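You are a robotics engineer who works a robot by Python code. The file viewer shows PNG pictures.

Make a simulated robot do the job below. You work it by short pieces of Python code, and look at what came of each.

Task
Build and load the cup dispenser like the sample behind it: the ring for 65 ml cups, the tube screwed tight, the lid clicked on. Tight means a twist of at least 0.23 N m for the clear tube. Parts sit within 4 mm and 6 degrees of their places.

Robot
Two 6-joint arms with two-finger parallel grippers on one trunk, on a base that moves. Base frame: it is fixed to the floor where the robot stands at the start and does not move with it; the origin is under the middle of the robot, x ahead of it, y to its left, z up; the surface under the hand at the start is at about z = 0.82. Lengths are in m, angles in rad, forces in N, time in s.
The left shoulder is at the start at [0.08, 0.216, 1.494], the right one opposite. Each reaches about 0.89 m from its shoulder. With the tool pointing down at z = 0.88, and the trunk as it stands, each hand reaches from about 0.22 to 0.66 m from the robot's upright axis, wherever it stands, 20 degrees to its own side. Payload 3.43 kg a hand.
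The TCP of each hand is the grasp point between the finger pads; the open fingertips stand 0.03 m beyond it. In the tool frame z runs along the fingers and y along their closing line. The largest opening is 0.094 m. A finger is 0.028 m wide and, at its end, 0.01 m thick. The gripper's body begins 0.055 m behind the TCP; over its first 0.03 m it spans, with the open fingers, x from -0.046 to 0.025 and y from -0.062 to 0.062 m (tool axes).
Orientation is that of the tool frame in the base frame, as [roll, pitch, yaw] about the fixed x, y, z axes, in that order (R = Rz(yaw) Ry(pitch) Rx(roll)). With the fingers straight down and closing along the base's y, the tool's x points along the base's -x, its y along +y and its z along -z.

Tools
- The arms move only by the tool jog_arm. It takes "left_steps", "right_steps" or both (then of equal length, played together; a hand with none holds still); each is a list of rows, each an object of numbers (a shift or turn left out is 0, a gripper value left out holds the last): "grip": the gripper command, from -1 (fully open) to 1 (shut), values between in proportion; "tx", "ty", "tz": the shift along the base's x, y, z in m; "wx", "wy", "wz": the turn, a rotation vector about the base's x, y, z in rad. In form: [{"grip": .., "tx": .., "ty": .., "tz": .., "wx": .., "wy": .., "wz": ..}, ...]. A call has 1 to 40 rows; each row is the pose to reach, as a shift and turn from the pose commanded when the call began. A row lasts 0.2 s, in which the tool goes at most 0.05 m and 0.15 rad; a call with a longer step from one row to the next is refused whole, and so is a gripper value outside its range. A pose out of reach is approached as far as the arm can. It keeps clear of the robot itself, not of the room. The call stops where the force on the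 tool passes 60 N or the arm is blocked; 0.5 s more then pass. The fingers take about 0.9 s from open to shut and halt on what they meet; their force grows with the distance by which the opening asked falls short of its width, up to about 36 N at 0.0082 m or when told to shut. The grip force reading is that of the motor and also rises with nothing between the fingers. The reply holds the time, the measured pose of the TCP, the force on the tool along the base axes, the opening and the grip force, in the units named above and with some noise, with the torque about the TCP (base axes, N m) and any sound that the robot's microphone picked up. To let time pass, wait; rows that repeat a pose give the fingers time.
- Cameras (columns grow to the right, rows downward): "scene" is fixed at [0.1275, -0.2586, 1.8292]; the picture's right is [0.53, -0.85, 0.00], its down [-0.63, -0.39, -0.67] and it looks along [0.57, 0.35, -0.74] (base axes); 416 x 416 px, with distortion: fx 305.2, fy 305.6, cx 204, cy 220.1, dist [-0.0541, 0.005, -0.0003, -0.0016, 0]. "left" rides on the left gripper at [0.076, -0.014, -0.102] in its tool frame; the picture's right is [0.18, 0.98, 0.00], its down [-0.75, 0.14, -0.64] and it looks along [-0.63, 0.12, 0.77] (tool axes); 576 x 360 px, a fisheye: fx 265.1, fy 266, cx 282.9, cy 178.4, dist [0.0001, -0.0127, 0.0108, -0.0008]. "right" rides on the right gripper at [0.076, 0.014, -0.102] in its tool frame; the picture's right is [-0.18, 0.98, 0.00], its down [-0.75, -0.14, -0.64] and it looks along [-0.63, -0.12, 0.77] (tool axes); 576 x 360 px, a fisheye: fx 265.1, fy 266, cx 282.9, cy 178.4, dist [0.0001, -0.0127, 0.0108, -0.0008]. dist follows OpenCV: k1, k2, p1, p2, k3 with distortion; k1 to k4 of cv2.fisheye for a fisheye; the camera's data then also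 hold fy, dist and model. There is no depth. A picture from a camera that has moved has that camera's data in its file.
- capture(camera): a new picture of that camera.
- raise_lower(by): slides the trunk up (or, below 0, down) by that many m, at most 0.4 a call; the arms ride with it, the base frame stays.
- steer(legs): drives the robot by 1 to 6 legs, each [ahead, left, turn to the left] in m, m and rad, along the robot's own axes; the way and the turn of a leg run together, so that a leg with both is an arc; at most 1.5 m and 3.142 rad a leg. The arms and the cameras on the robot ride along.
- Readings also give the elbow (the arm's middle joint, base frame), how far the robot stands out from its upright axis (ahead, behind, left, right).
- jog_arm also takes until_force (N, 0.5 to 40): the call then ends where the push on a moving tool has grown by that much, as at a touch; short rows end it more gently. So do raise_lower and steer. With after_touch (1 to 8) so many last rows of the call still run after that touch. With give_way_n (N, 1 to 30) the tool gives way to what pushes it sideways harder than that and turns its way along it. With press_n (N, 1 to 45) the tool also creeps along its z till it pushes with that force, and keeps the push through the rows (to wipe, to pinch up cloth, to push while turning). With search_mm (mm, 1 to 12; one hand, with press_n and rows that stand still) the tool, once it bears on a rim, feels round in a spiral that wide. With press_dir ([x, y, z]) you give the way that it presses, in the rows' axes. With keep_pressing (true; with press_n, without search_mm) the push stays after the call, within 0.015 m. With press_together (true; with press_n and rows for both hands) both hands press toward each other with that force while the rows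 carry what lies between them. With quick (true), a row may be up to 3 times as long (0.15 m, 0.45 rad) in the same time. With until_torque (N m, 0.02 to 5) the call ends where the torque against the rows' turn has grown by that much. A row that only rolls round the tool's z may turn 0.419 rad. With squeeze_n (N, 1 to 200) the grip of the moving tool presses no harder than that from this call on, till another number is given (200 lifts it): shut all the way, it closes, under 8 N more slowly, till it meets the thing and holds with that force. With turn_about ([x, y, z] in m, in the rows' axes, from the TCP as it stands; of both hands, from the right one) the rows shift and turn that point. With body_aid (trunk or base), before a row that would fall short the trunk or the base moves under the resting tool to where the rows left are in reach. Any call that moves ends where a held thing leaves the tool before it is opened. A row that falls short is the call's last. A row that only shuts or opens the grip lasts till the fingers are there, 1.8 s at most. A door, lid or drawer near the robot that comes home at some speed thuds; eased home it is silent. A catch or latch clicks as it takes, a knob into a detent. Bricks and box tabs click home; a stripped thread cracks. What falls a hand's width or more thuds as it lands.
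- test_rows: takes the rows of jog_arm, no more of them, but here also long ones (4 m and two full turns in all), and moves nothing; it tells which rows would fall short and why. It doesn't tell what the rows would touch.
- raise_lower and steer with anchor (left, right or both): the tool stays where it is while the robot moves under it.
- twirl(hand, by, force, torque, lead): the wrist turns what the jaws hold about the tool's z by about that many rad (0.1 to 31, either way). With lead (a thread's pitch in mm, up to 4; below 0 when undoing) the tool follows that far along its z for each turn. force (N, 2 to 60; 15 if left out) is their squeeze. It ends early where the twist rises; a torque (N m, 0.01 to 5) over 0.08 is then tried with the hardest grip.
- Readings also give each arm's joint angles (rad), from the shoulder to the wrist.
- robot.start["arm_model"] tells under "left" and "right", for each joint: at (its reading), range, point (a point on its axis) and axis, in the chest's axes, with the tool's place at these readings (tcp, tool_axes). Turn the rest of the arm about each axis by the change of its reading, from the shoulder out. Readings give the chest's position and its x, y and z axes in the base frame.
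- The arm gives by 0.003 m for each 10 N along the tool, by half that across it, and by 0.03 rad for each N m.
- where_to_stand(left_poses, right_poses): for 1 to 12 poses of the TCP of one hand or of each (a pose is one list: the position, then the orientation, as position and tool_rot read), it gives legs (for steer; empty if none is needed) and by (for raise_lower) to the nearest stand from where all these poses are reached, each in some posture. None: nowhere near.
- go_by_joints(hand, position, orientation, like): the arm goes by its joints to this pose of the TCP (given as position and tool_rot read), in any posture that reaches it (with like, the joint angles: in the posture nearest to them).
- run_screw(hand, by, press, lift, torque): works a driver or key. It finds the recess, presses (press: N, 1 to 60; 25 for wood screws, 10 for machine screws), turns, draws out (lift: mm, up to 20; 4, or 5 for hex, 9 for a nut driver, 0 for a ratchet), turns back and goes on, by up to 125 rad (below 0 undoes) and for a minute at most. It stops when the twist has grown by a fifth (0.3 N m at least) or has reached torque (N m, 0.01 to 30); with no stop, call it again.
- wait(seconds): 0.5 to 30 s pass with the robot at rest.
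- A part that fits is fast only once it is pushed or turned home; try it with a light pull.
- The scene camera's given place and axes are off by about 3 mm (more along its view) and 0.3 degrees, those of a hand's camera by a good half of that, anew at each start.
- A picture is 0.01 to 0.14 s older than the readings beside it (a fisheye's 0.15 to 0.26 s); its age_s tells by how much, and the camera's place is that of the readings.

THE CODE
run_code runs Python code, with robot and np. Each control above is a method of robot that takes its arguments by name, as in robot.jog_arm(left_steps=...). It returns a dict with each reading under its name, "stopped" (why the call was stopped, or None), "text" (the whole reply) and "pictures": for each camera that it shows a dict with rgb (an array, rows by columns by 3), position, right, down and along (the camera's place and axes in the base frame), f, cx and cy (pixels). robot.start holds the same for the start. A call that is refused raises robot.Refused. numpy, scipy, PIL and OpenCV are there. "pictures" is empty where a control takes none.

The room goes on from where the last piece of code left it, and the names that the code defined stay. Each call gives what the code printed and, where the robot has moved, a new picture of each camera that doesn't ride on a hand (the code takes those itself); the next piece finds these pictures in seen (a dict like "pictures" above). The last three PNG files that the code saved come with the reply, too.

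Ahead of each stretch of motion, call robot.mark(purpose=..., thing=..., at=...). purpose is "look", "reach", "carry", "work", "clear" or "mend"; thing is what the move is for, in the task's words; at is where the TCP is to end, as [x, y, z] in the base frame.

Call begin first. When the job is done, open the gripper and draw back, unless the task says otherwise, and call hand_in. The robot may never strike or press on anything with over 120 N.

Request:
begin()

```text
The code runs in /workdir/runs/start0.
clock: 0.0
left_position: [0.4669, 0.3479, 0.9993]
left_tool_rot: [3.14, 0.0, 3.142]
left_contact_force: [0.5, 0.2, -1.2]
left_torque: [0.01, 0.02, -0.01]
left_opening: 0.0942
left_grasp_force: 0.1
left_joint angles: [0.33, 0.162, 0.0, 1.723, 0.0, -1.885, -0.33]
left_elbow: [0.173, 0.2492, 1.1457]
right_position: [0.5387, -0.0286, 1.0772]
right_tool_rot: [3.142, 0.001, -3.141]
right_contact_force: [0.0, 0.2, -0.6]
right_torque: [0.01, 0.01, 0.01]
right_opening: 0.0939
right_grasp_force: 0.1
right_joint angles: [-0.387, 0.452, 0.0, 1.55, 0.0, -2.002, 0.387]
right_elbow: [0.2555, -0.1438, 1.1827]
trunk travel left (down, up): [-0.825, 0.015]
robot x, y, heading: [-0.0004, 0.0037, 0.001]
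stands out: [0.59, 0.332, 0.41, 0.307]
chest position: [-0.0002, 0.0, 1.4945]
chest axes: [[1.0, 0.0, -0.0002], [0.0, 1.0, -0.0001], [0.0002, 0.0001, 1.0]]
at 0 s; pictures: scene
```

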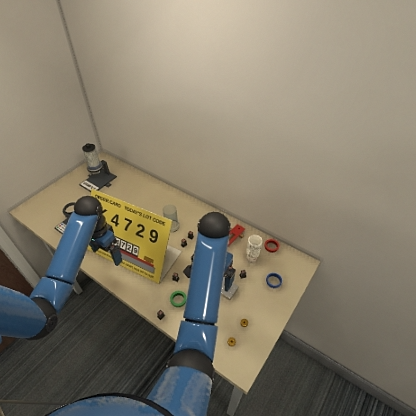

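```python
from PIL import Image
import cv2
print(robot.start.keys())
P={}
for c in ['scene','left','right']:
    r=robot.capture(camera=c)
    p=r['pictures'][c]; P[c]=p
    print(c,{k:v for k,v in p.items() if k!='rgb'})
    im=Image.fromarray(p['rgb']); s=3 if c=='scene' else 2
    im.resize((im.width*s,im.height*s),Image.LANCZOS).save(c+'.png')
print(robot.start['arm_model'])
```

```text
dict_keys(['stopped', 'text', 'clock', 'left_position', 'left_tool_rot', 'left_contact_force', 'left_torque', 'left_opening', 'left_grasp_force', 'left_joint angles', 'left_elbow', 'right_position', 'right_tool_rot', 'right_contact_force', 'right_torque', 'right_opening', 'right_grasp_force', 'right_joint angles', 'right_elbow', 'trunk travel left (down, up)', 'robot x, y, heading', 'stands out', 'chest position', 'chest axes', 'pictures', 'arm_model'])
scene {'position': array([ 0.1275, -0.2586,  1.8292]), 'right': array([ 0.5285, -0.8489,  0.    ]), 'down': array([-0.6306, -0.3926, -0.6695]), 'along': array([ 0.5683,  0.3538, -0.7429]), 'f': 305.2, 'cx': 204.0, 'cy': 220.1, 'fy': 305.6, 'dist': array([-0.0541,  0.005 , -0.0003, -0.0016,  0.    ]), 'model': 'radial', 'age_s': 0.037}
left {'position': array([0.39  , 0.3342, 1.1017]), 'right': array([-0.1826,  0.9832, -0.0013]), 'down': array([0.7545, 0.141 , 0.6409]), 'along': array([ 0.6304,  0.1161, -0.7675]), 'f': 265.1, 'cx': 282.9, 'cy': 178.4, 'fy': 266.0, 'dist': array([ 0.0001, -0.0127,  0.0108, -0.0008]), 'model': 'fisheye', 'age_s': 0.214}
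right {'position': array([ 0.4627, -0.0143,  1.1802]), 'right': array([ 1.832e-01,  9.831e-01, -3.000e-04]), 'down': array([ 0.7539, -0.1403,  0.6418]), 'along': array([ 0.6309, -0.1179, -0.7668]), 'f': 265.1, 'cx': 282.9, 'cy': 178.4, 'fy': 266.0, 'dist': array([ 0.0001, -0.0127,  0.0108, -0.0008]), 'model': 'fisheye', 'age_s': 0.192}
{'left': {'at': [0.32952, 0.16249, 0.0, 1.72194, 0.0, -1.88426, -0.32952], 'range': [[-1.8675, 1.8675], [-1.15192, 2.16421], [0.0, 0.0], [0.03491, 2.56563], [-2.86234, 2.86234], [-2.00713, 2.00713], [-3.00197, 3.00197]], 'point': [[0.0796, 0.2155, 0.1021], [0.0796, 0.2155, 0.0002], [0.0963, 0.2212, -0.1071], [0.1697, 0.2463, -0.3514], [0.272, 0.2813, -0.3553], [0.4664, 0.3478, -0.2886], [0.4664, 0.3478, -0.3586]], 'axis': [[-0.0002, -0.0001, 1.0], [0.3236, -0.9462, 0.0], [0.0, 0.0, 0.0], [0.3236, -0.9462, 0.0], [-0.9, -0.3078, -0.3087], [0.3236, -0.9462, 0.0], [-0.0003, -0.0001, 1.0]], 'slides': [False, False, False, False, False, False, False], 'tcp': [0.4664, 0.3478, -0.4936], 'tool_axes': [[-1.0, 0.0, -0.0003], [0.0, 1.0, 0.0001], [0.0003, 0.0001, -1.0]]}, 'right': {'at': [-0.38694, 0.45221, 0.0, 1.54915, 0.0, -2.00119, 0.38694], 'range': [[-1.8675, 1.8675], [-1.15192, 2.16421], [0.0, 0.0], [0.03491, 2.56563], [-2.86234, 2.86234], [-2.00713, 2.00713], [-3.00197, 3.00197]], 'point': [[0.0796, -0.2157, 0.1021], [0.0796, -0.2157, 0.0002], [0.1237, -0.1978, -0.0976], [0.2572, -0.1434, -0.3096], [0.357, -0.1027, -0.3008], [0.5387, -0.0287, -0.2106], [0.5388, -0.0287, -0.2806]], 'axis': [[0.0002, 0.0001, -1.0], [0.3773, -0.9261, 0.0], [0.0, 0.0, 0.0], [0.3773, -0.9261, 0.0], [0.8415, 0.3428, 0.4175], [0.3773, -0.9261, 0.0001], [0.0003, 0.0, -1.0]], 'slides': [False, False, False, False, False, False, False], 'tcp': [0.5388, -0.0287, -0.4156],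 'tool_axes': [[-1.0, 0.0, -0.0003], [0.0, 1.0, 0.0], [0.0003, 0.0, -1.0]]}}
at 0 s; pictures: scene.png, left.png, right.png
```

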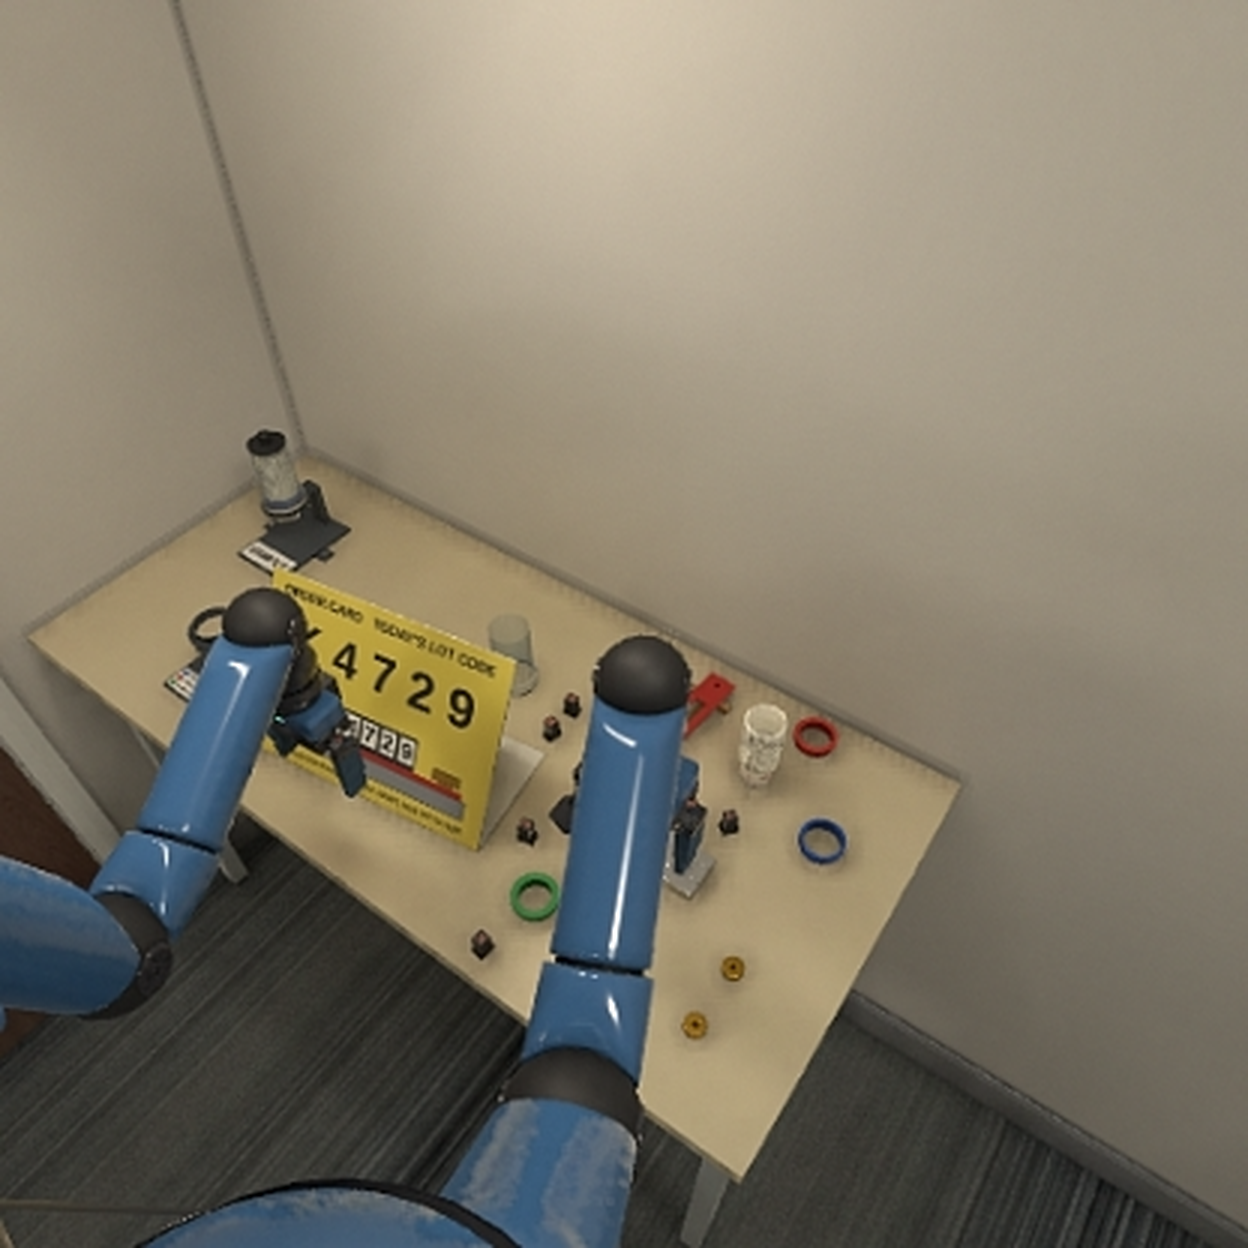

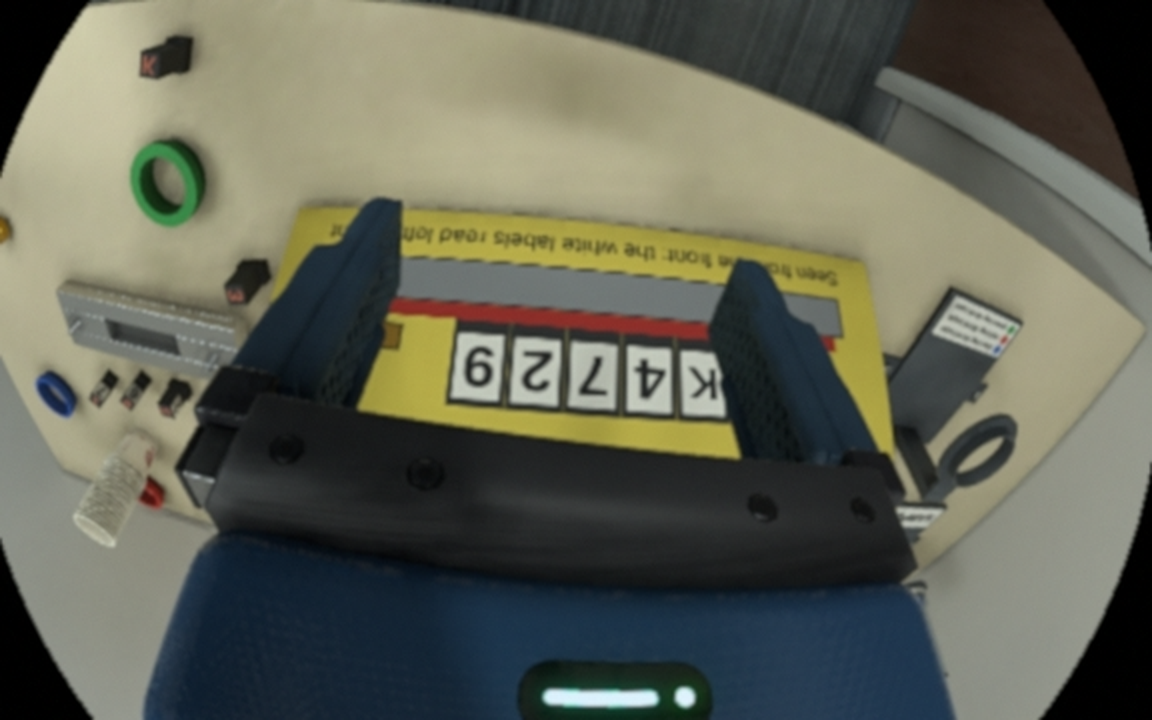

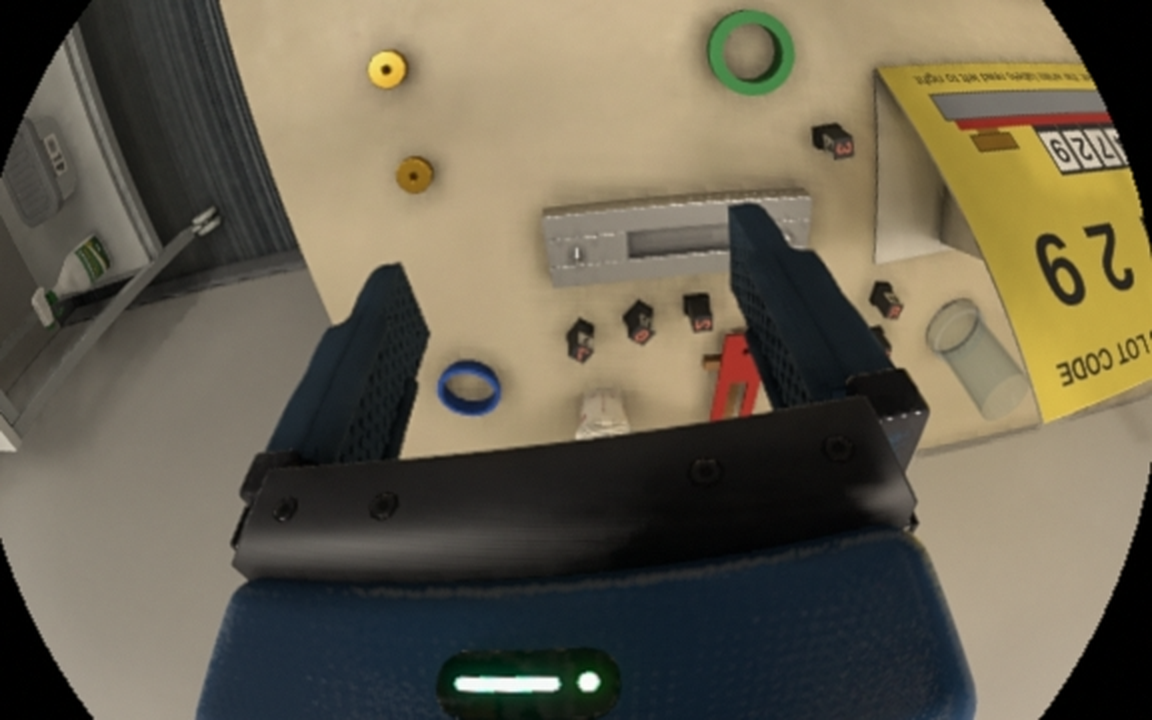

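```python
from scipy.spatial.transform import Rotation as Rot
def camR(p): return np.array([p['right'],p['down'],p['along']])
def proj(p,X):
    X=np.atleast_2d(np.array(X,float)); Y=(X-p['position'])@camR(p).T
    d=p['dist']
    if p['model']=='fisheye':
        r=np.hypot(Y[:,0],Y[:,1])+1e-12; th=np.arctan2(r,Y[:,2])
        td=th*(1+d[0]*th**2+d[1]*th**4+d[2]*th**6+d[3]*th**8)
        x=Y[:,0]/r*td; y=Y[:,1]/r*td
    else:
        a=Y[:,0]/Y[:,2]; b=Y[:,1]/Y[:,2]; r2=a*a+b*b
        k=1+d[0]*r2+d[1]*r2**2+d[4]*r2**3
        x=a*k+2*d[2]*a*b+d[3]*(r2+2*a*a); y=b*k+d[2]*(r2+2*b*b)+2*d[3]*a*b
    return np.c_[p['f']*x+p['cx'],p['fy']*y+p['cy']]
def ray(p,u,v):
    x=(u-p['cx'])/p['f']; y=(v-p['cy'])/p['fy']; d=p['dist']
    if p['model']=='fisheye':
        td=np.hypot(x,y)+1e-12; th=td
        for _ in range(30): th=td/(1+d[0]*th**2+d[1]*th**4+d[2]*th**6+d[3]*th**8)
        c=np.array([x/td*np.sin(th),y/td*np.sin(th),np.cos(th)])
    else:
        q=cv2.undistortPoints(np.array([[[u,v]]],float),np.array([[p['f'],0,p['cx']],[0,p['fy'],p['cy']],[0,0,1]]),np.array(d))[0,0]
        c=np.array([q[0],q[1],1.]); c/=np.linalg.norm(c)
    return camR(p).T@c
def hit(p,u,v,z):
    d=ray(p,u,v); return p['position']+d*(z-p['position'][2])/d[2]
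def tri(obs):
    A=np.zeros((3,3)); b=np.zeros(3)
    for p,u,v in obs:
        d=ray(p,u,v); M=np.eye(3)-np.outer(d,d); A+=M; b+=M@p['position']
    X=np.linalg.solve(A,b)
    return X,[np.round(proj(p,X)[0]-[u,v],1) for p,u,v in obs]
def cap(c,n=6):
    ps=[robot.capture(camera=c)['pictures'][c] for _ in range(n)]
    p=dict(ps[-1]); p['rgb']=np.mean([q['rgb'].astype(float) for q in ps],0).round().astype(np.uint8)
    for k in ['position','right','down','along']: p[k]=np.mean([q[k] for q in ps],0)
    return p
def crop(p,box,s,name,gain=1.0,grid=10):
    x0,y0,x1,y1=box
    a=p['rgb'][y0:y1,x0:x1].astype(float)
    a=255*(a/255)**(1/gain)
    im=cv2.resize(a.clip(0,255).astype(np.uint8),None,fx=s,fy=s,interpolation=cv2.INTER_CUBIC)
    if grid:
        for x in range((x0//grid+1)*grid,x1,grid):
            X=int((x-x0+.5)*s); cv2.line(im,(X,0),(X,8),(255,0,255),1)
            if x%(2*grid)==0: cv2.putText(im,str(x),(X-12,20),0,0.4,(255,0,255),1)
        for y in range((y0//grid+1)*grid,y1,grid):
            Y=int((y-y0+.5)*s); cv2.line(im,(0,Y),(8,Y),(255,0,255),1)
            if y%(2*grid)==0: cv2.putText(im,str(y),(10,Y+4),0,0.4,(255,0,255),1)
    if name: Image.fromarray(im).save(name)
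    return im
def view(p,target,half,name=None,n=700,gain=1.0,up=(0,0,1)):
    # virtual pinhole camera aimed at target; half = half-width in m at the target
    t=np.array(target,float); f=t-p['position']; D=np.linalg.norm(f); f/=D
    r=np.cross(f,up); r/=np.linalg.norm(r); d=np.cross(f,r)
    g=np.linspace(-half,half,n); U,V=np.meshgrid(g,g)
    X=t+U[...,None]*r+V[...,None]*d
    uv=proj(p,X.reshape(-1,3)).reshape(n,n,2).astype(np.float32)
    im=cv2.remap(p['rgb'],uv[...,0],uv[...,1],cv2.INTER_CUBIC)
    im=(255*(im/255.)**(1/gain)).astype(np.uint8)
    if name: Image.fromarray(im).save(name)
    return im
S0=cap('scene',10); L0=cap('left',10); R0=cap('right',10)
crop(S0,(45,130,135,245),9,'a.png',1.3)
crop(S0,(150,190,300,320),7,'b.png',1.2)
crop(L0,(430,130,530,320),6,'c.png',1.3)
```

```text
at 0 s; pictures: a.png, b.png, c.png
```

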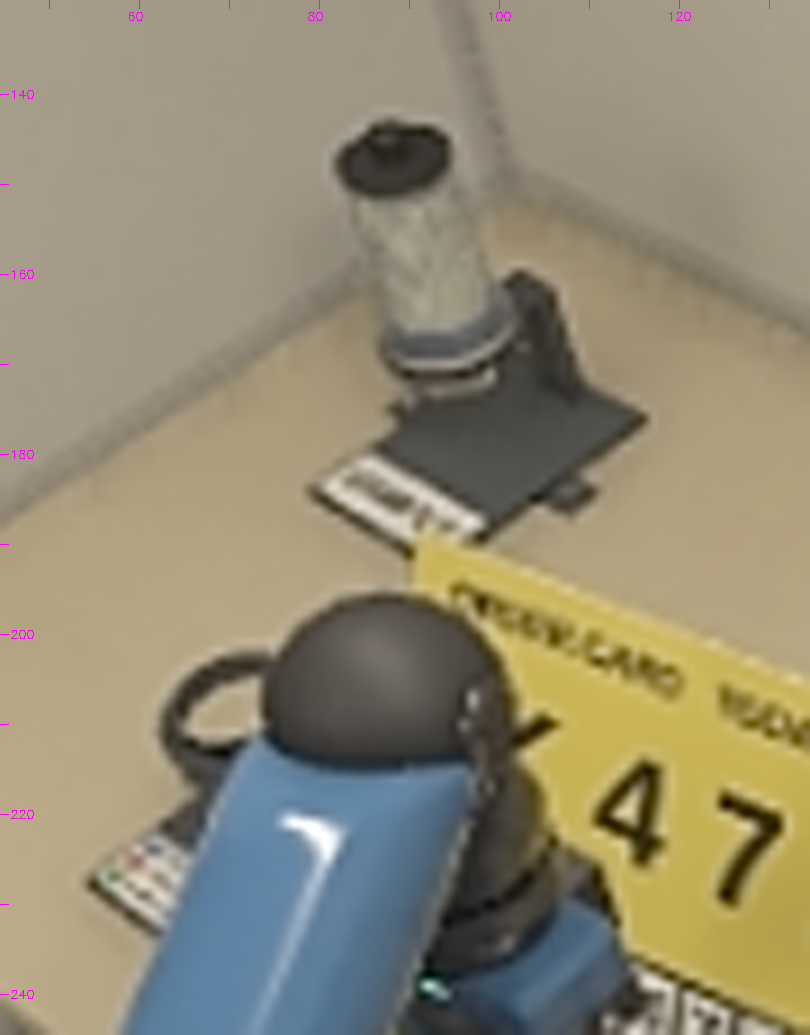

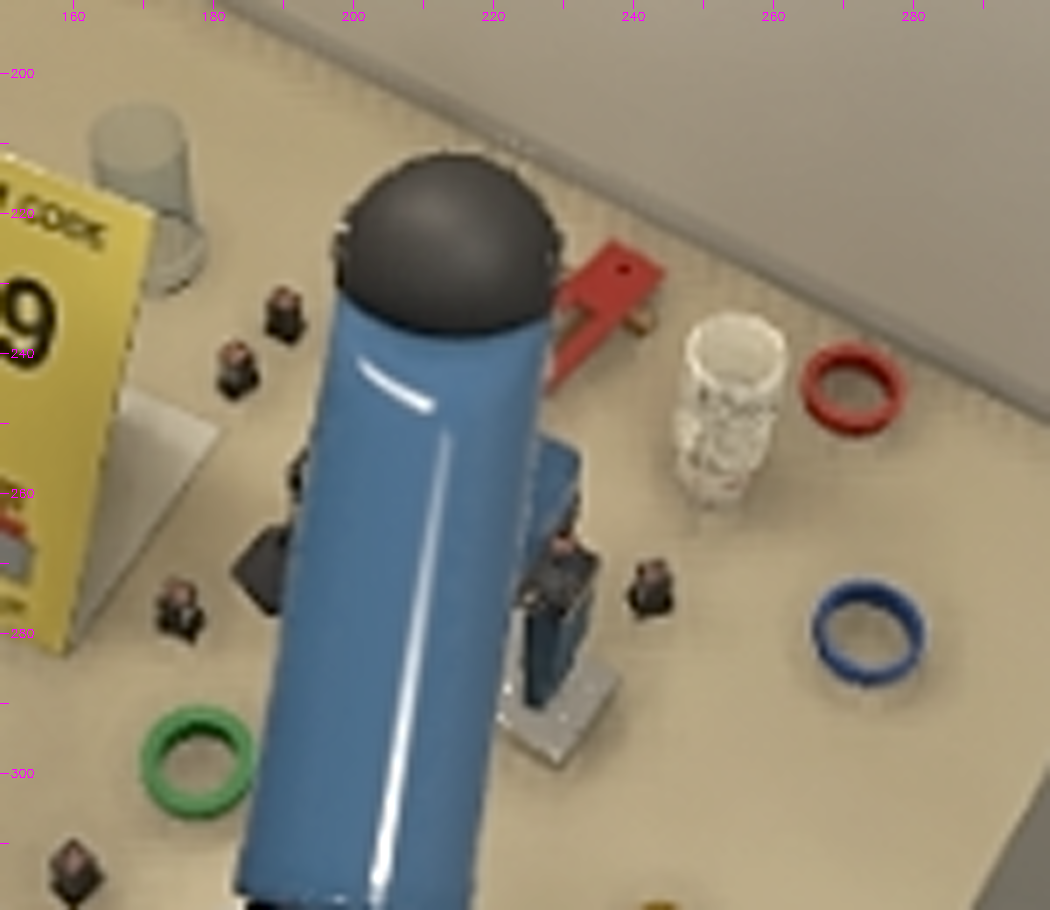

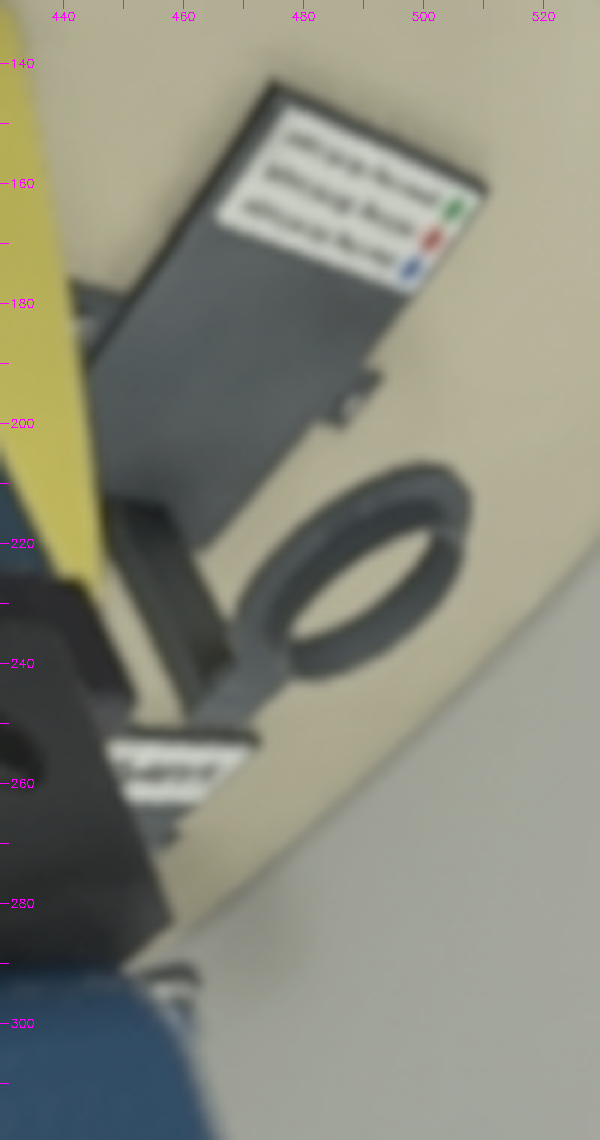

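```python
np.set_printoptions(precision=4,suppress=True,linewidth=160)
print('green',tri([(S0,177.8,298.3),(L0,83.5,91),(R0,375.5,26)]))
print('blue',tri([(S0,273.5,280),(L0,27.5,197),(R0,234.5,194)]))
print('nut',tri([(S0,244,322.5),(R0,207,87.3)]))
for n,(u,v),z in [('red',(271.5,245),.83),('cupbase',(251,260),.82),('cuptop',(254.5,240),.95),('tubebase',(172,226),.82),('tubetop',(169,209),.93),('stand corner',(54.5,227.5),.82),('standring',(72,211),.92),('sample corner',(79,184),.82),('sample corner2',(116.5,176),.82),('samplelid',(88,147),1.05),
  ('table FL',(9,212),.82),('table FR',(246,392),.82),('table BR',(320,259),.82),('table BL',(101,150),.82),('card FR',(159,283),.82),('card BR',(181,251),.82)]:
    print(n,hit(S0,u,v,z))
print('corner',tri([(S0,54.5,227.5),(L0,511,161)]))
print('tube base',tri([(S0,172,226),(R0,476,163)]))
print('tube top',tri([(S0,169,209),(R0,502,199)]))
print('card TR',tri([(S0,171.3,219.5),(R0,522,211)]))
print('card FR',tri([(S0,159,283),(R0,438,33.5),(L0,150,104.5)]))
for u,v in [(475,143),(511,161),(463,221),(432,130.5)]: print(hit(L0,u,v,.825))
def topview(p,xr,yr,z,res,name=None,gain=1.0):
    xs=np.arange(xr[1],xr[0],-res); ys=np.arange(yr[1],yr[0],-res)
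    Y,X=np.meshgrid(ys,xs); Pn=np.stack([X,Y,np.full_like(X,z)],-1)
    uv=proj(p,Pn.reshape(-1,3)).reshape(len(xs),len(ys),2).astype(np.float32)
    im=cv2.remap(p['rgb'],uv[...,0],uv[...,1],cv2.INTER_CUBIC)
    im=(255*(im/255.)**(1/gain)).astype(np.uint8).copy()
    st=0.1 if xr[1]-xr[0]>0.3 else 0.01
    for x in np.arange(np.ceil(xr[0]/st)*st,xr[1],st):
        r=int(round((xr[1]-x)/res)); cv2.line(im,(0,r),(8,r),(255,0,255),1); cv2.putText(im,'%.2f'%x,(10,r+4),0,0.35,(255,0,255),1)
    for y in np.arange(np.ceil(yr[0]/st)*st,yr[1],st):
        c=int(round((yr[1]-y)/res)); cv2.line(im,(c,0),(c,8),(255,0,255),1); cv2.putText(im,'%.2f'%y,(c-14,20),0,0.35,(255,0,255),1)
    if name: Image.fromarray(im).save(name)
    return im
topview(S0,(.3,1.1),(-.45,1.1),.82,.0012,'a.png')
topview(L0,(.38,.66),(.56,.82),.826,.0003,'b.png')
topview(R0,(.3,1.1),(-.45,.6),.82,.001,'c.png')
```

```text
green (array([0.5185, 0.0966, 0.8319]), [array([-0.3,  0.5]), array([0. , 2.1]), array([-0.3, -0.4])])
blue (array([ 0.7687, -0.1643,  0.8326]), [array([-0.5,  0.4]), array([0.8, 1.1]), array([-1.6,  0.2])])
nut (array([ 0.5691, -0.1456,  0.8225]), [array([0. , 0.1]), array([0.1, 0.1])])
red [ 0.9218 -0.0918  0.83  ]
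cupbase [ 0.8169 -0.0505  0.82  ]
cuptop [ 0.8147 -0.0492  0.95  ]
tubebase [0.796  0.3225 0.82  ]
tubetop [0.7915 0.3238 0.93  ]
stand corner [0.5144 0.7574 0.82  ]
standring [0.5763 0.6668 0.92  ]
sample corner [0.7746 0.8841 0.82  ]
sample corner2 [0.9206 0.765  0.82  ]
samplelid [0.8218 0.7791 1.05  ]
table FL [0.4631 1.0184 0.82  ]
table FR [ 0.3792 -0.2505  0.82  ]
table BR [ 0.9678 -0.2864  0.82  ]
table BL [1.0445 0.9992 0.82  ]
card FR [0.5398 0.1975 0.82  ]
card BR [0.706  0.2121 0.82  ]
corner (array([0.5074, 0.7459, 0.831 ]), [array([-0.4,  0.5]), array([-0.6,  1.4])])
tube base (array([0.7867, 0.3187, 0.8289]), [array([-0.7,  0.4]), array([-0.8,  1.5])])
tube top (array([0.7932, 0.3269, 0.9261]), [array([-0.3,  0.2]), array([-0.4,  0.6])])
card TR (array([0.6668, 0.212 , 1.0473]), [array([-0.5,  0.2]), array([-0.9,  1.2])])
card FR (array([0.5339, 0.1955, 0.8258]), [array([-0.7,  0.7]), array([-0.4,  1.1]), array([-0.5,  1.5])])
[0.4986 0.6422 0.825 ]
[0.5071 0.7544 0.825 ]
[0.6588 0.741  0.825 ]
[0.5005 0.5544 0.825 ]
at 0 s; pictures: a.png, b.png, c.png
```

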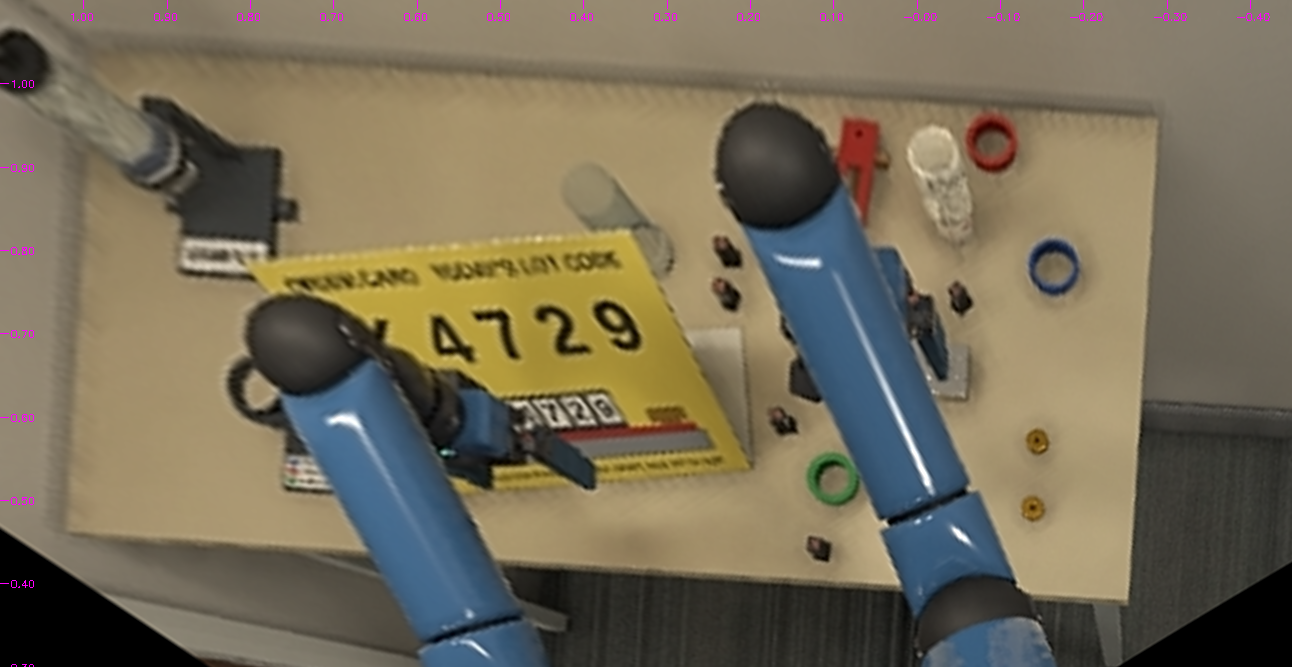

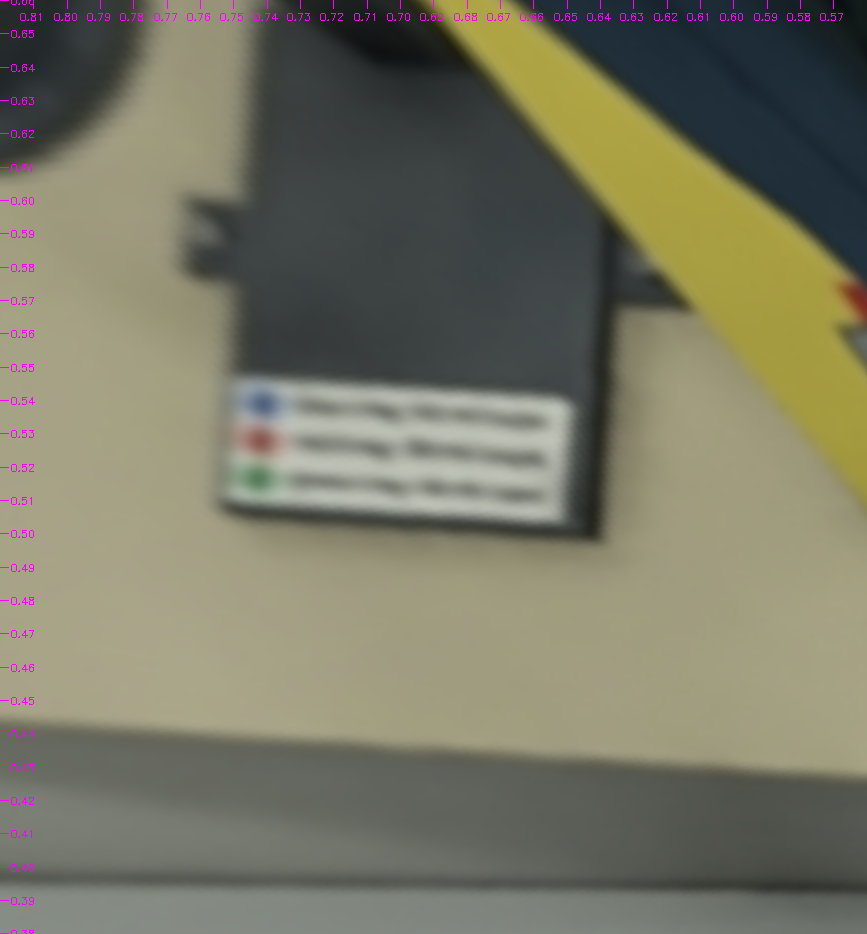

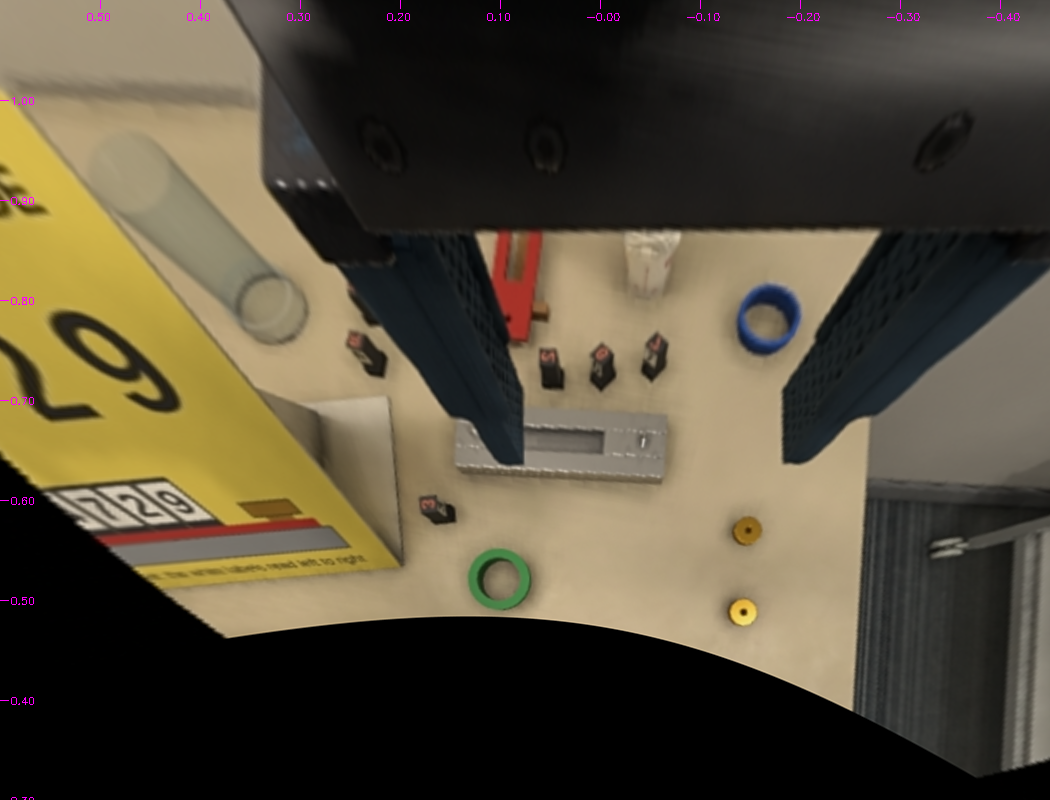

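```python
from scipy.spatial.transform import Slerp
from scipy.interpolate import CubicSpline, PchipInterpolator
from scipy.optimize import least_squares
def st():
    r=robot.capture(camera='scene'); return r
r=st(); print([k for k in r.keys()])
LAST=dict(robot.start)
def upd(r):
    global LAST
    LAST.update({k:v for k,v in r.items() if k not in('pictures',)}); return r
def pose(h,r=None):
    r=r or LAST
    return np.array(r[h+'_position'],float),Rot.from_euler('xyz',r[h+'_tool_rot'])
RD=Rot.from_euler('xyz',[np.pi,0,np.pi])
def ori(yaw=0,tilt=0,head=0):
    # yaw: roll about the tool's z (deg, ccw from above); tilt: fingers lean toward the heading 'head'
    hd=np.radians(head)
    return Rot.from_rotvec(np.radians(tilt)*np.array([np.sin(hd),-np.cos(hd),0]))*Rot.from_euler('z',yaw,degrees=True)*RD
def path(h,wps,v=0.035,w=0.11,n=None,start=None,grip=None,ease=True):
    p0,q0=start or pose(h)
    Ps=[p0]+[np.array(a[0],float) for a in wps]; Qs=[q0]
    for a in wps: Qs.append(a[1] if a[1] is not None else Qs[-1])
    seg=[max(np.linalg.norm(Ps[i+1]-Ps[i])/v,(Qs[i+1]*Qs[i].inv()).magnitude()/w,1e-3) for i in range(len(wps))]
    T=np.r_[0,np.cumsum(seg)]
    N=n or int(np.ceil(T[-1]*(1.2 if ease else 1)))+(1 if ease else 0)
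    s=np.arange(1,N+1)/N
    if ease:
        a=min(0.2,2.5/N); vm=1/(1-a)
        s=np.where(s<a,vm*s*s/(2*a),np.where(s>1-a,1-vm*(1-s)**2/(2*a),vm*(s-a/2)))
    t=np.clip(s*T[-1],0,T[-1])
    Pp=PchipInterpolator(T,np.array(Ps))(t); Qq=Slerp(T,Rot.concatenate(Qs))(t)
    rows=[]
    for i in range(N):
        d=Pp[i]-p0; wv=(Qq[i]*q0.inv()).as_rotvec()
        row=dict(tx=d[0],ty=d[1],tz=d[2],wx=wv[0],wy=wv[1],wz=wv[2])
        if grip is not None: row['grip']=float(grip[0]+(grip[1]-grip[0])*min(1,(i+1)/max(1,N*0.6))) if hasattr(grip,'__len__') else grip
        rows.append({k:float(x) for k,x in row.items()})
    return rows
def show(r,hs=('left','right')):
    print('t',r.get('clock'),'stopped:',r['stopped'])
    for h in hs: print(h,r[h+'_position'],r[h+'_tool_rot'],'F',r[h+'_contact_force'],'T',r[h+'_torque'],'open',r[h+'_opening'],'gf',r[h+'_grasp_force'],'q',r[h+'_joint angles'])
    print('base',r['robot x, y, heading'],'chest',r['chest position'])
    ex=[l for l in r['text'].split('\n') if not any(l.startswith(k) for k in ('left_','right_','clock','trunk','robot x','stands','chest'))]
    if ex: print(ex)
AM=robot.start['arm_model']
def fk(h,q,chest=None):
    m=AM[h]; R=np.eye(3); t=np.zeros(3); pts=[]
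    for i in range(7):
        ax=np.array(m['axis'][i]); p=np.array(m['point'][i]); pts.append(R@p+t)
        if np.linalg.norm(ax)<.5: continue
        Ri=Rot.from_rotvec(ax/np.linalg.norm(ax)*(q[i]-m['at'][i])).as_matrix()
        t=R@(p-Ri@p)+t; R=R@Ri
    P=R@np.array(m['tcp'])+t; Q=R@np.array(m['tool_axes']).T; pts=np.array(pts)
    if chest is not None:
        C=Rot.from_euler('z',chest[3]).as_matrix(); c=np.array(chest[:3]); P=C@P+c; Q=C@Q; pts=pts@C.T+c
    return P,Q,pts
def ik(h,P,Q,chest,q0=None):
    m=AM[h]; idx=[0,1,3,4,5,6]; lo=np.array([m['range'][i][0] for i in idx]); hi=np.array([m['range'][i][1] for i in idx])
    q0=np.array(q0 if q0 is not None else m['at'])
    def f(x):
        q=np.zeros(7); q[idx]=x; p,R,_=fk(h,q,chest)
        return np.r_[p-P,0.2*(Rot.from_matrix(R)*Q.inv()).as_rotvec()]
    s=least_squares(f,np.clip(q0[idx],lo+1e-3,hi-1e-3),bounds=(lo,hi))
    q=np.zeros(7); q[idx]=s.x
    return q,np.linalg.norm(s.fun)
def chest():
    return list(LAST['chest position'])+[LAST['robot x, y, heading'][2]]
print(fk('left',LAST['left_joint angles'],chest())[0])
for P_,Q_ in [((0.48,0.70,0.99),ori(0,30,0)),((0.47,0.72,1.0),ori(0,30,0)),((0.47,0.72,1.0),ori(10,32,20)),((0.46,0.68,0.98),ori(0,0,0))]:
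    print(ik('left',np.array(P_),Q_,chest()))
    cpos=np.array(P_)+Q_.apply([0.076,-0.014,-0.102])
    pc=dict(L0); pc.update(position=cpos,right=Q_.apply([0.18,0.98,0]),down=Q_.apply([-.75,.14,-.64]),along=Q_.apply([-.63,.12,.77]))
    print(cpos,proj(pc,[(0.505,0.70,0.826),(0.545,.70,.826),(.576,.69,.92),(.84,.81,.83),(.84,.81,.93),(.84,.81,1.05),(.76,.55,.82)]).round().tolist())
```

```text
['stopped', 'text', 'taken', 'pictures']
[0.4656 0.3484 1.001 ]
(array([ 1.0179,  0.6797,  0.    ,  0.791 ,  0.4711, -1.2161, -1.1278]), np.float64(6.9411518697913015e-09))
[0.3632 0.686  1.0403] [[295.0, 13.0], [287.0, 43.0], [263.0, 133.0], [316.0, 168.0], [313.0, 216.0], [308.0, 280.0], [182.0, 125.0]]
(array([ 1.0506,  0.7308,  0.    ,  0.7289,  0.4801, -1.2212, -1.164 ]), np.float64(9.329261468513068e-14))
[0.3532 0.706  1.0503] [[273.0, 12.0], [268.0, 41.0], [243.0, 127.0], [305.0, 164.0], [302.0, 211.0], [297.0, 274.0], [174.0, 121.0]]
(array([ 1.0163,  0.5886,  0.    ,  0.9727,  0.3708, -1.1331, -0.9279]), np.float64(1.2738750432933274e-11))
[0.3578 0.6785 1.0456] [[250.0, 2.0], [240.0, 31.0], [214.0, 119.0], [262.0, 153.0], [260.0, 201.0], [259.0, 264.0], [130.0, 111.0]]
(array([ 0.883 ,  0.8469,  0.    ,  0.5302, -0.0001, -1.3772, -0.884 ]), np.float64(3.4853058748590456e-11))
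[0.384 0.666 1.082] [[294.0, 114.0], [287.0, 145.0], [271.0, 225.0], [313.0, 280.0], [316.0, 327.0], [319.0, 391.0], [178.0, 236.0]]
at 0 s; pictures: none, as the robot has not moved
```

```python
def fakecam(h,P_,Q_):
    s=1 if h=='left' else -1
    pc=dict(L0); pc.update(position=np.array(P_)+Q_.apply([0.076,-0.014*s,-0.102]),right=Q_.apply([0.1826*s,0.983,0]),down=Q_.apply([-.754,.14*s,-.641]),along=Q_.apply([-.63,.117*s,.767]))
    return pc
for P_,Q_ in [((0.48,0.70,0.96),ori(0,22,0)),((0.48,0.70,0.95),ori(10,25,20)),((0.48,0.71,0.95),ori(0,28,0)),((0.47,0.70,0.93),ori(0,28,0))]:
    print(ik('left',np.array(P_),Q_,chest()))
    pc=fakecam('left',P_,Q_)
    print(pc['position'],proj(pc,[(0.505,0.70,0.826),(0.545,.70,.826),(.525,.65,.826),(.525,.75,.826),(.576,.69,.92),(.84,.81,.83),(.84,.81,.93),(.84,.81,1.05),(.76,.55,.82)]).round().tolist())
rows=path('left',[((0.455,0.56,0.99),ori(0,14,0)),((0.475,0.70,0.955),ori(0,24,0))])
print(len(rows)); print(robot.test_rows(left_steps=rows)['text'])
```

```text
(array([ 0.9803,  0.8011,  0.    ,  0.5043,  0.3548, -1.1106, -1.1089]), np.float64(1.912845350635679e-09))
[0.3713 0.686  1.0261] [[288.0, 50.0], [281.0, 82.0], [231.0, 59.0], [336.0, 77.0], [256.0, 180.0], [311.0, 209.0], [310.0, 260.0], [306.0, 325.0], [173.0, 166.0]]
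(array([ 0.9576,  0.655 ,  0.    ,  0.7332,  0.284 , -1.0411, -0.8852]), np.float64(1.1555883045099004e-09))
[0.3739 0.6607 1.0098] [[273.0, 47.0], [259.0, 79.0], [210.0, 51.0], [317.0, 79.0], [232.0, 182.0], [271.0, 201.0], [270.0, 252.0], [270.0, 317.0], [133.0, 156.0]]
(array([ 1.0174,  0.9089,  0.    ,  0.218 ,  0.5235, -0.9225, -1.2956]), np.float64(0.0009224974123673662))
[0.365  0.696  1.0044] [[279.0, 40.0], [272.0, 73.0], [219.0, 50.0], [330.0, 68.0], [245.0, 177.0], [309.0, 193.0], [306.0, 244.0], [301.0, 309.0], [169.0, 151.0]]
(array([ 1.0233,  0.8737,  0.    ,  0.218 ,  0.5383, -0.8963, -1.324 ]), np.float64(0.0004397409476806115))
[0.355  0.686  0.9844] [[287.0, 67.0], [279.0, 97.0], [226.0, 75.0], [338.0, 94.0], [253.0, 204.0], [312.0, 205.0], [309.0, 256.0], [304.0, 319.0], [173.0, 165.0]]
14
every row is in reach
at 0 s; pictures: scene
```

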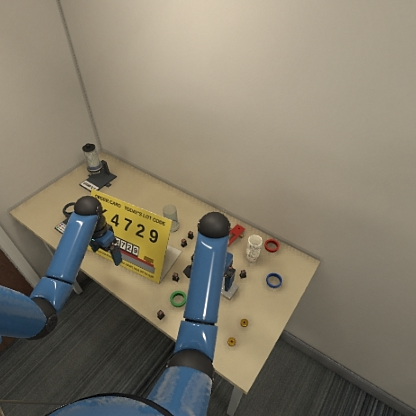

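```python
X,res=tri([(S0,72,211),(L0,488,224.5)]); print(X,res)
assert X[0]>0.56
robot.mark(purpose='look',thing='ring size label on the cup dispenser',at=[0.475,0.70,0.955])
r=upd(robot.jog_arm(left_steps=rows)); show(r)
L1=cap('left',12); S1=cap('scene',10)
crop(L1,(0,0,576,360),2,'a.png',1.2,grid=20)
topview(L1,(.49,.57),(.63,.77),.826,.00014,'b.png')
crop(S1,(0,120,330,400),4,'c.png',1.1,grid=20)
```

```text
[0.5807 0.6791 0.909 ] [array([-0.3,  0.1]), array([-0.8,  0.4])]
t 3.2 stopped: None
left [0.4751, 0.7011, 0.9546] [-3.136, 0.422, -3.138] F [0.2, 1.1, 0.9] T [0.01, 0.0, 0.0] open 0.0942 gf 0.0 q [1.002, 0.768, 0.0, 0.545, 0.398, -1.11, -1.141]
right [0.5389, -0.0283, 1.0768] [3.142, 0.001, -3.141] F [0.1, -0.9, -0.6] T [0.0, 0.01, -0.02] open 0.0939 gf 0.0 q [-0.387, 0.452, 0.0, 1.548, 0.0, -2.0, 0.387]
base [-0.0004, 0.0037, 0.001] chest [-0.0003, 0.0002, 1.4945]
["left joints allow a turn about the tool's z of: [1.745, -4.014]"]
at 3 s; pictures: scene, a.png, b.png, c.png
```

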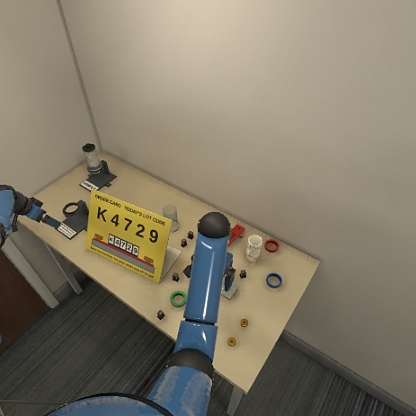

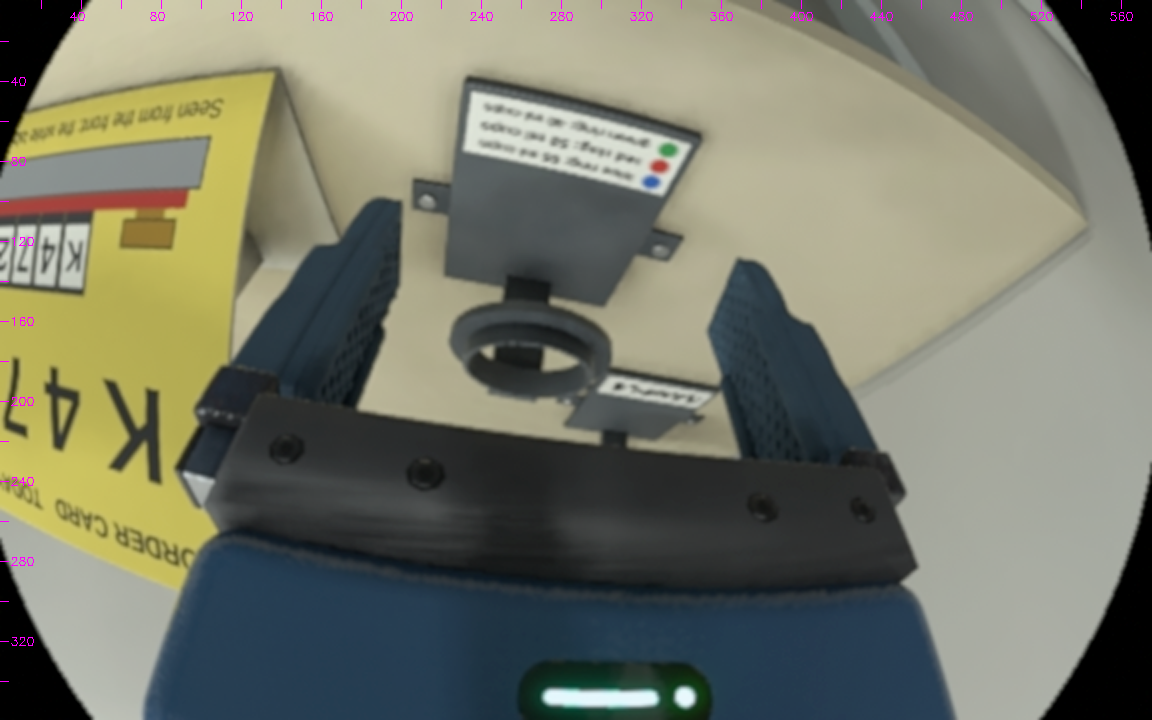

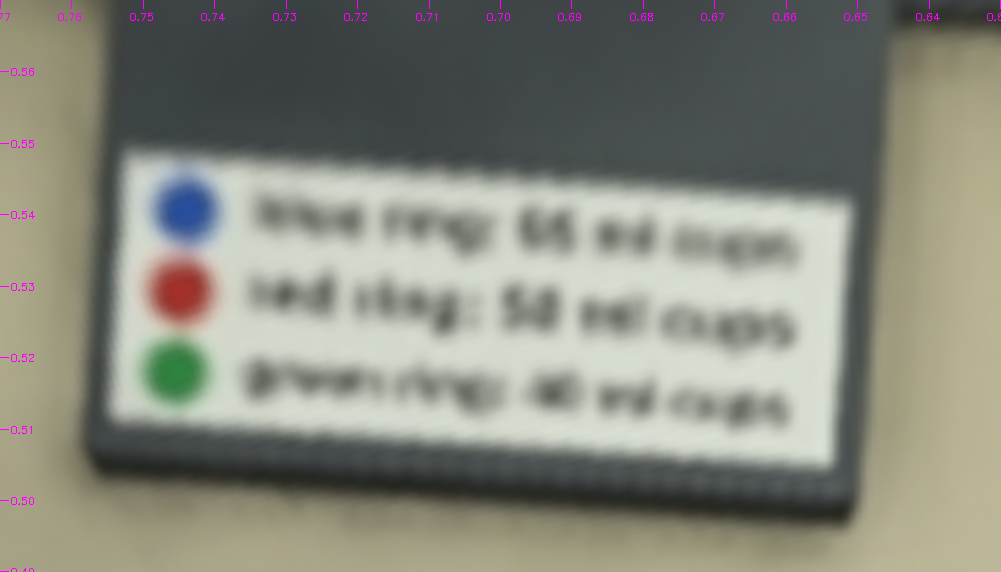

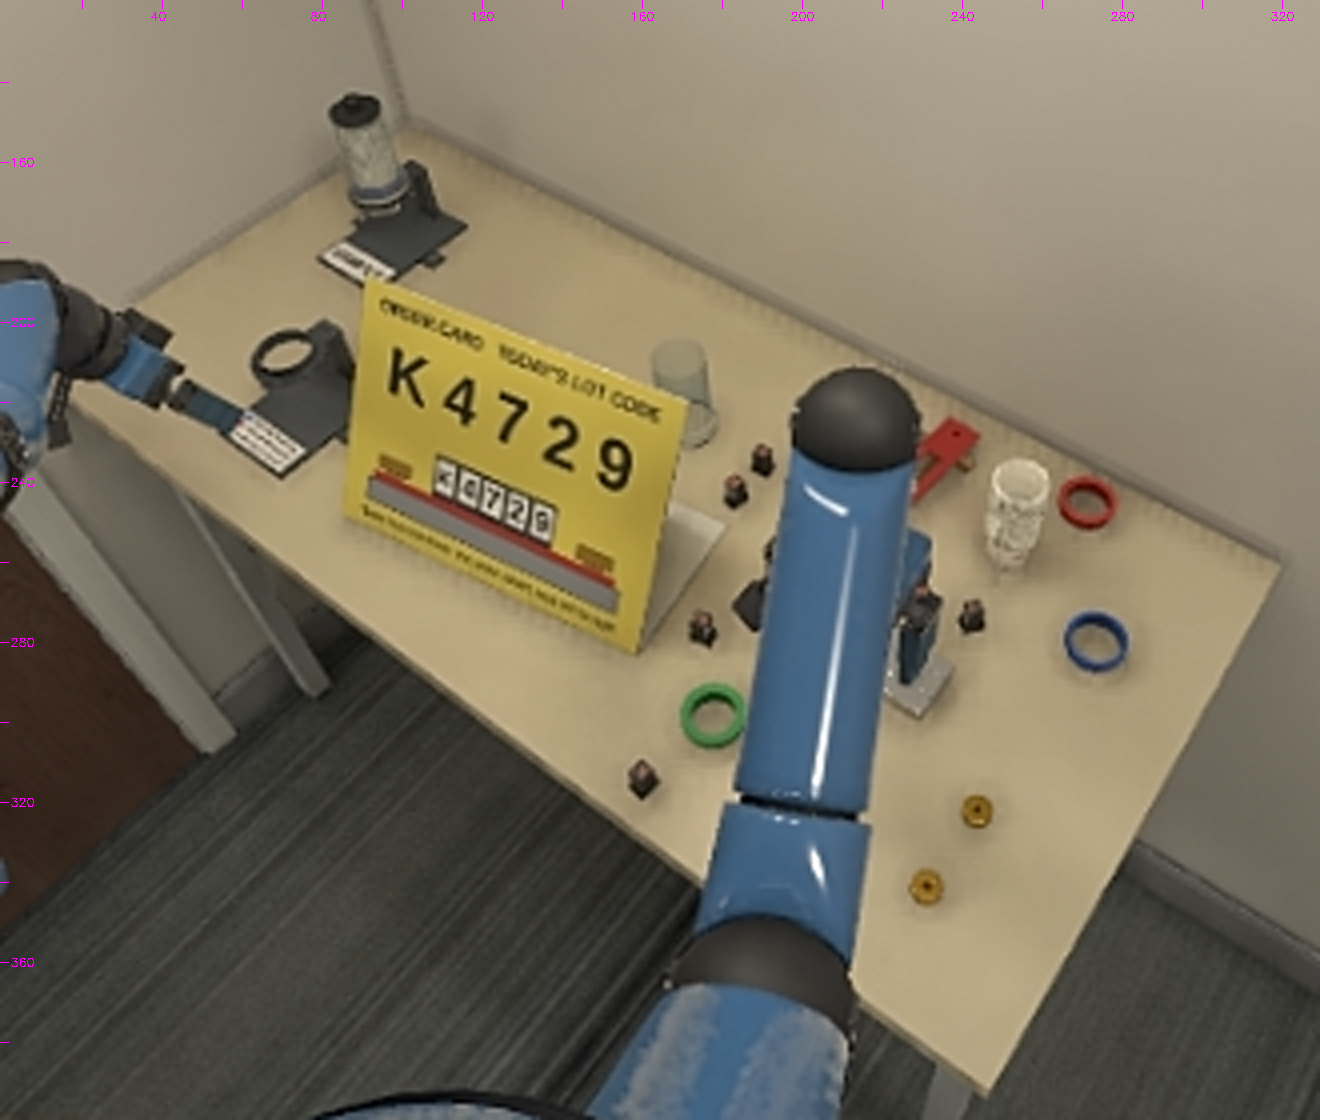

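```python
crop(L1,(210,125,320,215),10,'a.png',1.6)
im1=crop(R0,(450,135,530,225),9,None,1.0); im2=crop(S1,(150,192,190,237),18,None,1.0)
Image.fromarray(np.hstack([im1,im2])).save('b.png')
im1=crop(L0,(10,175,100,285),8,None,1.0); im2=crop(S1,(236,225,286,280),16,None,1.0)
Image.fromarray(np.hstack([im1,im2])).save('c.png')
```

```text
at 3 s; pictures: a.png, b.png, c.png
```

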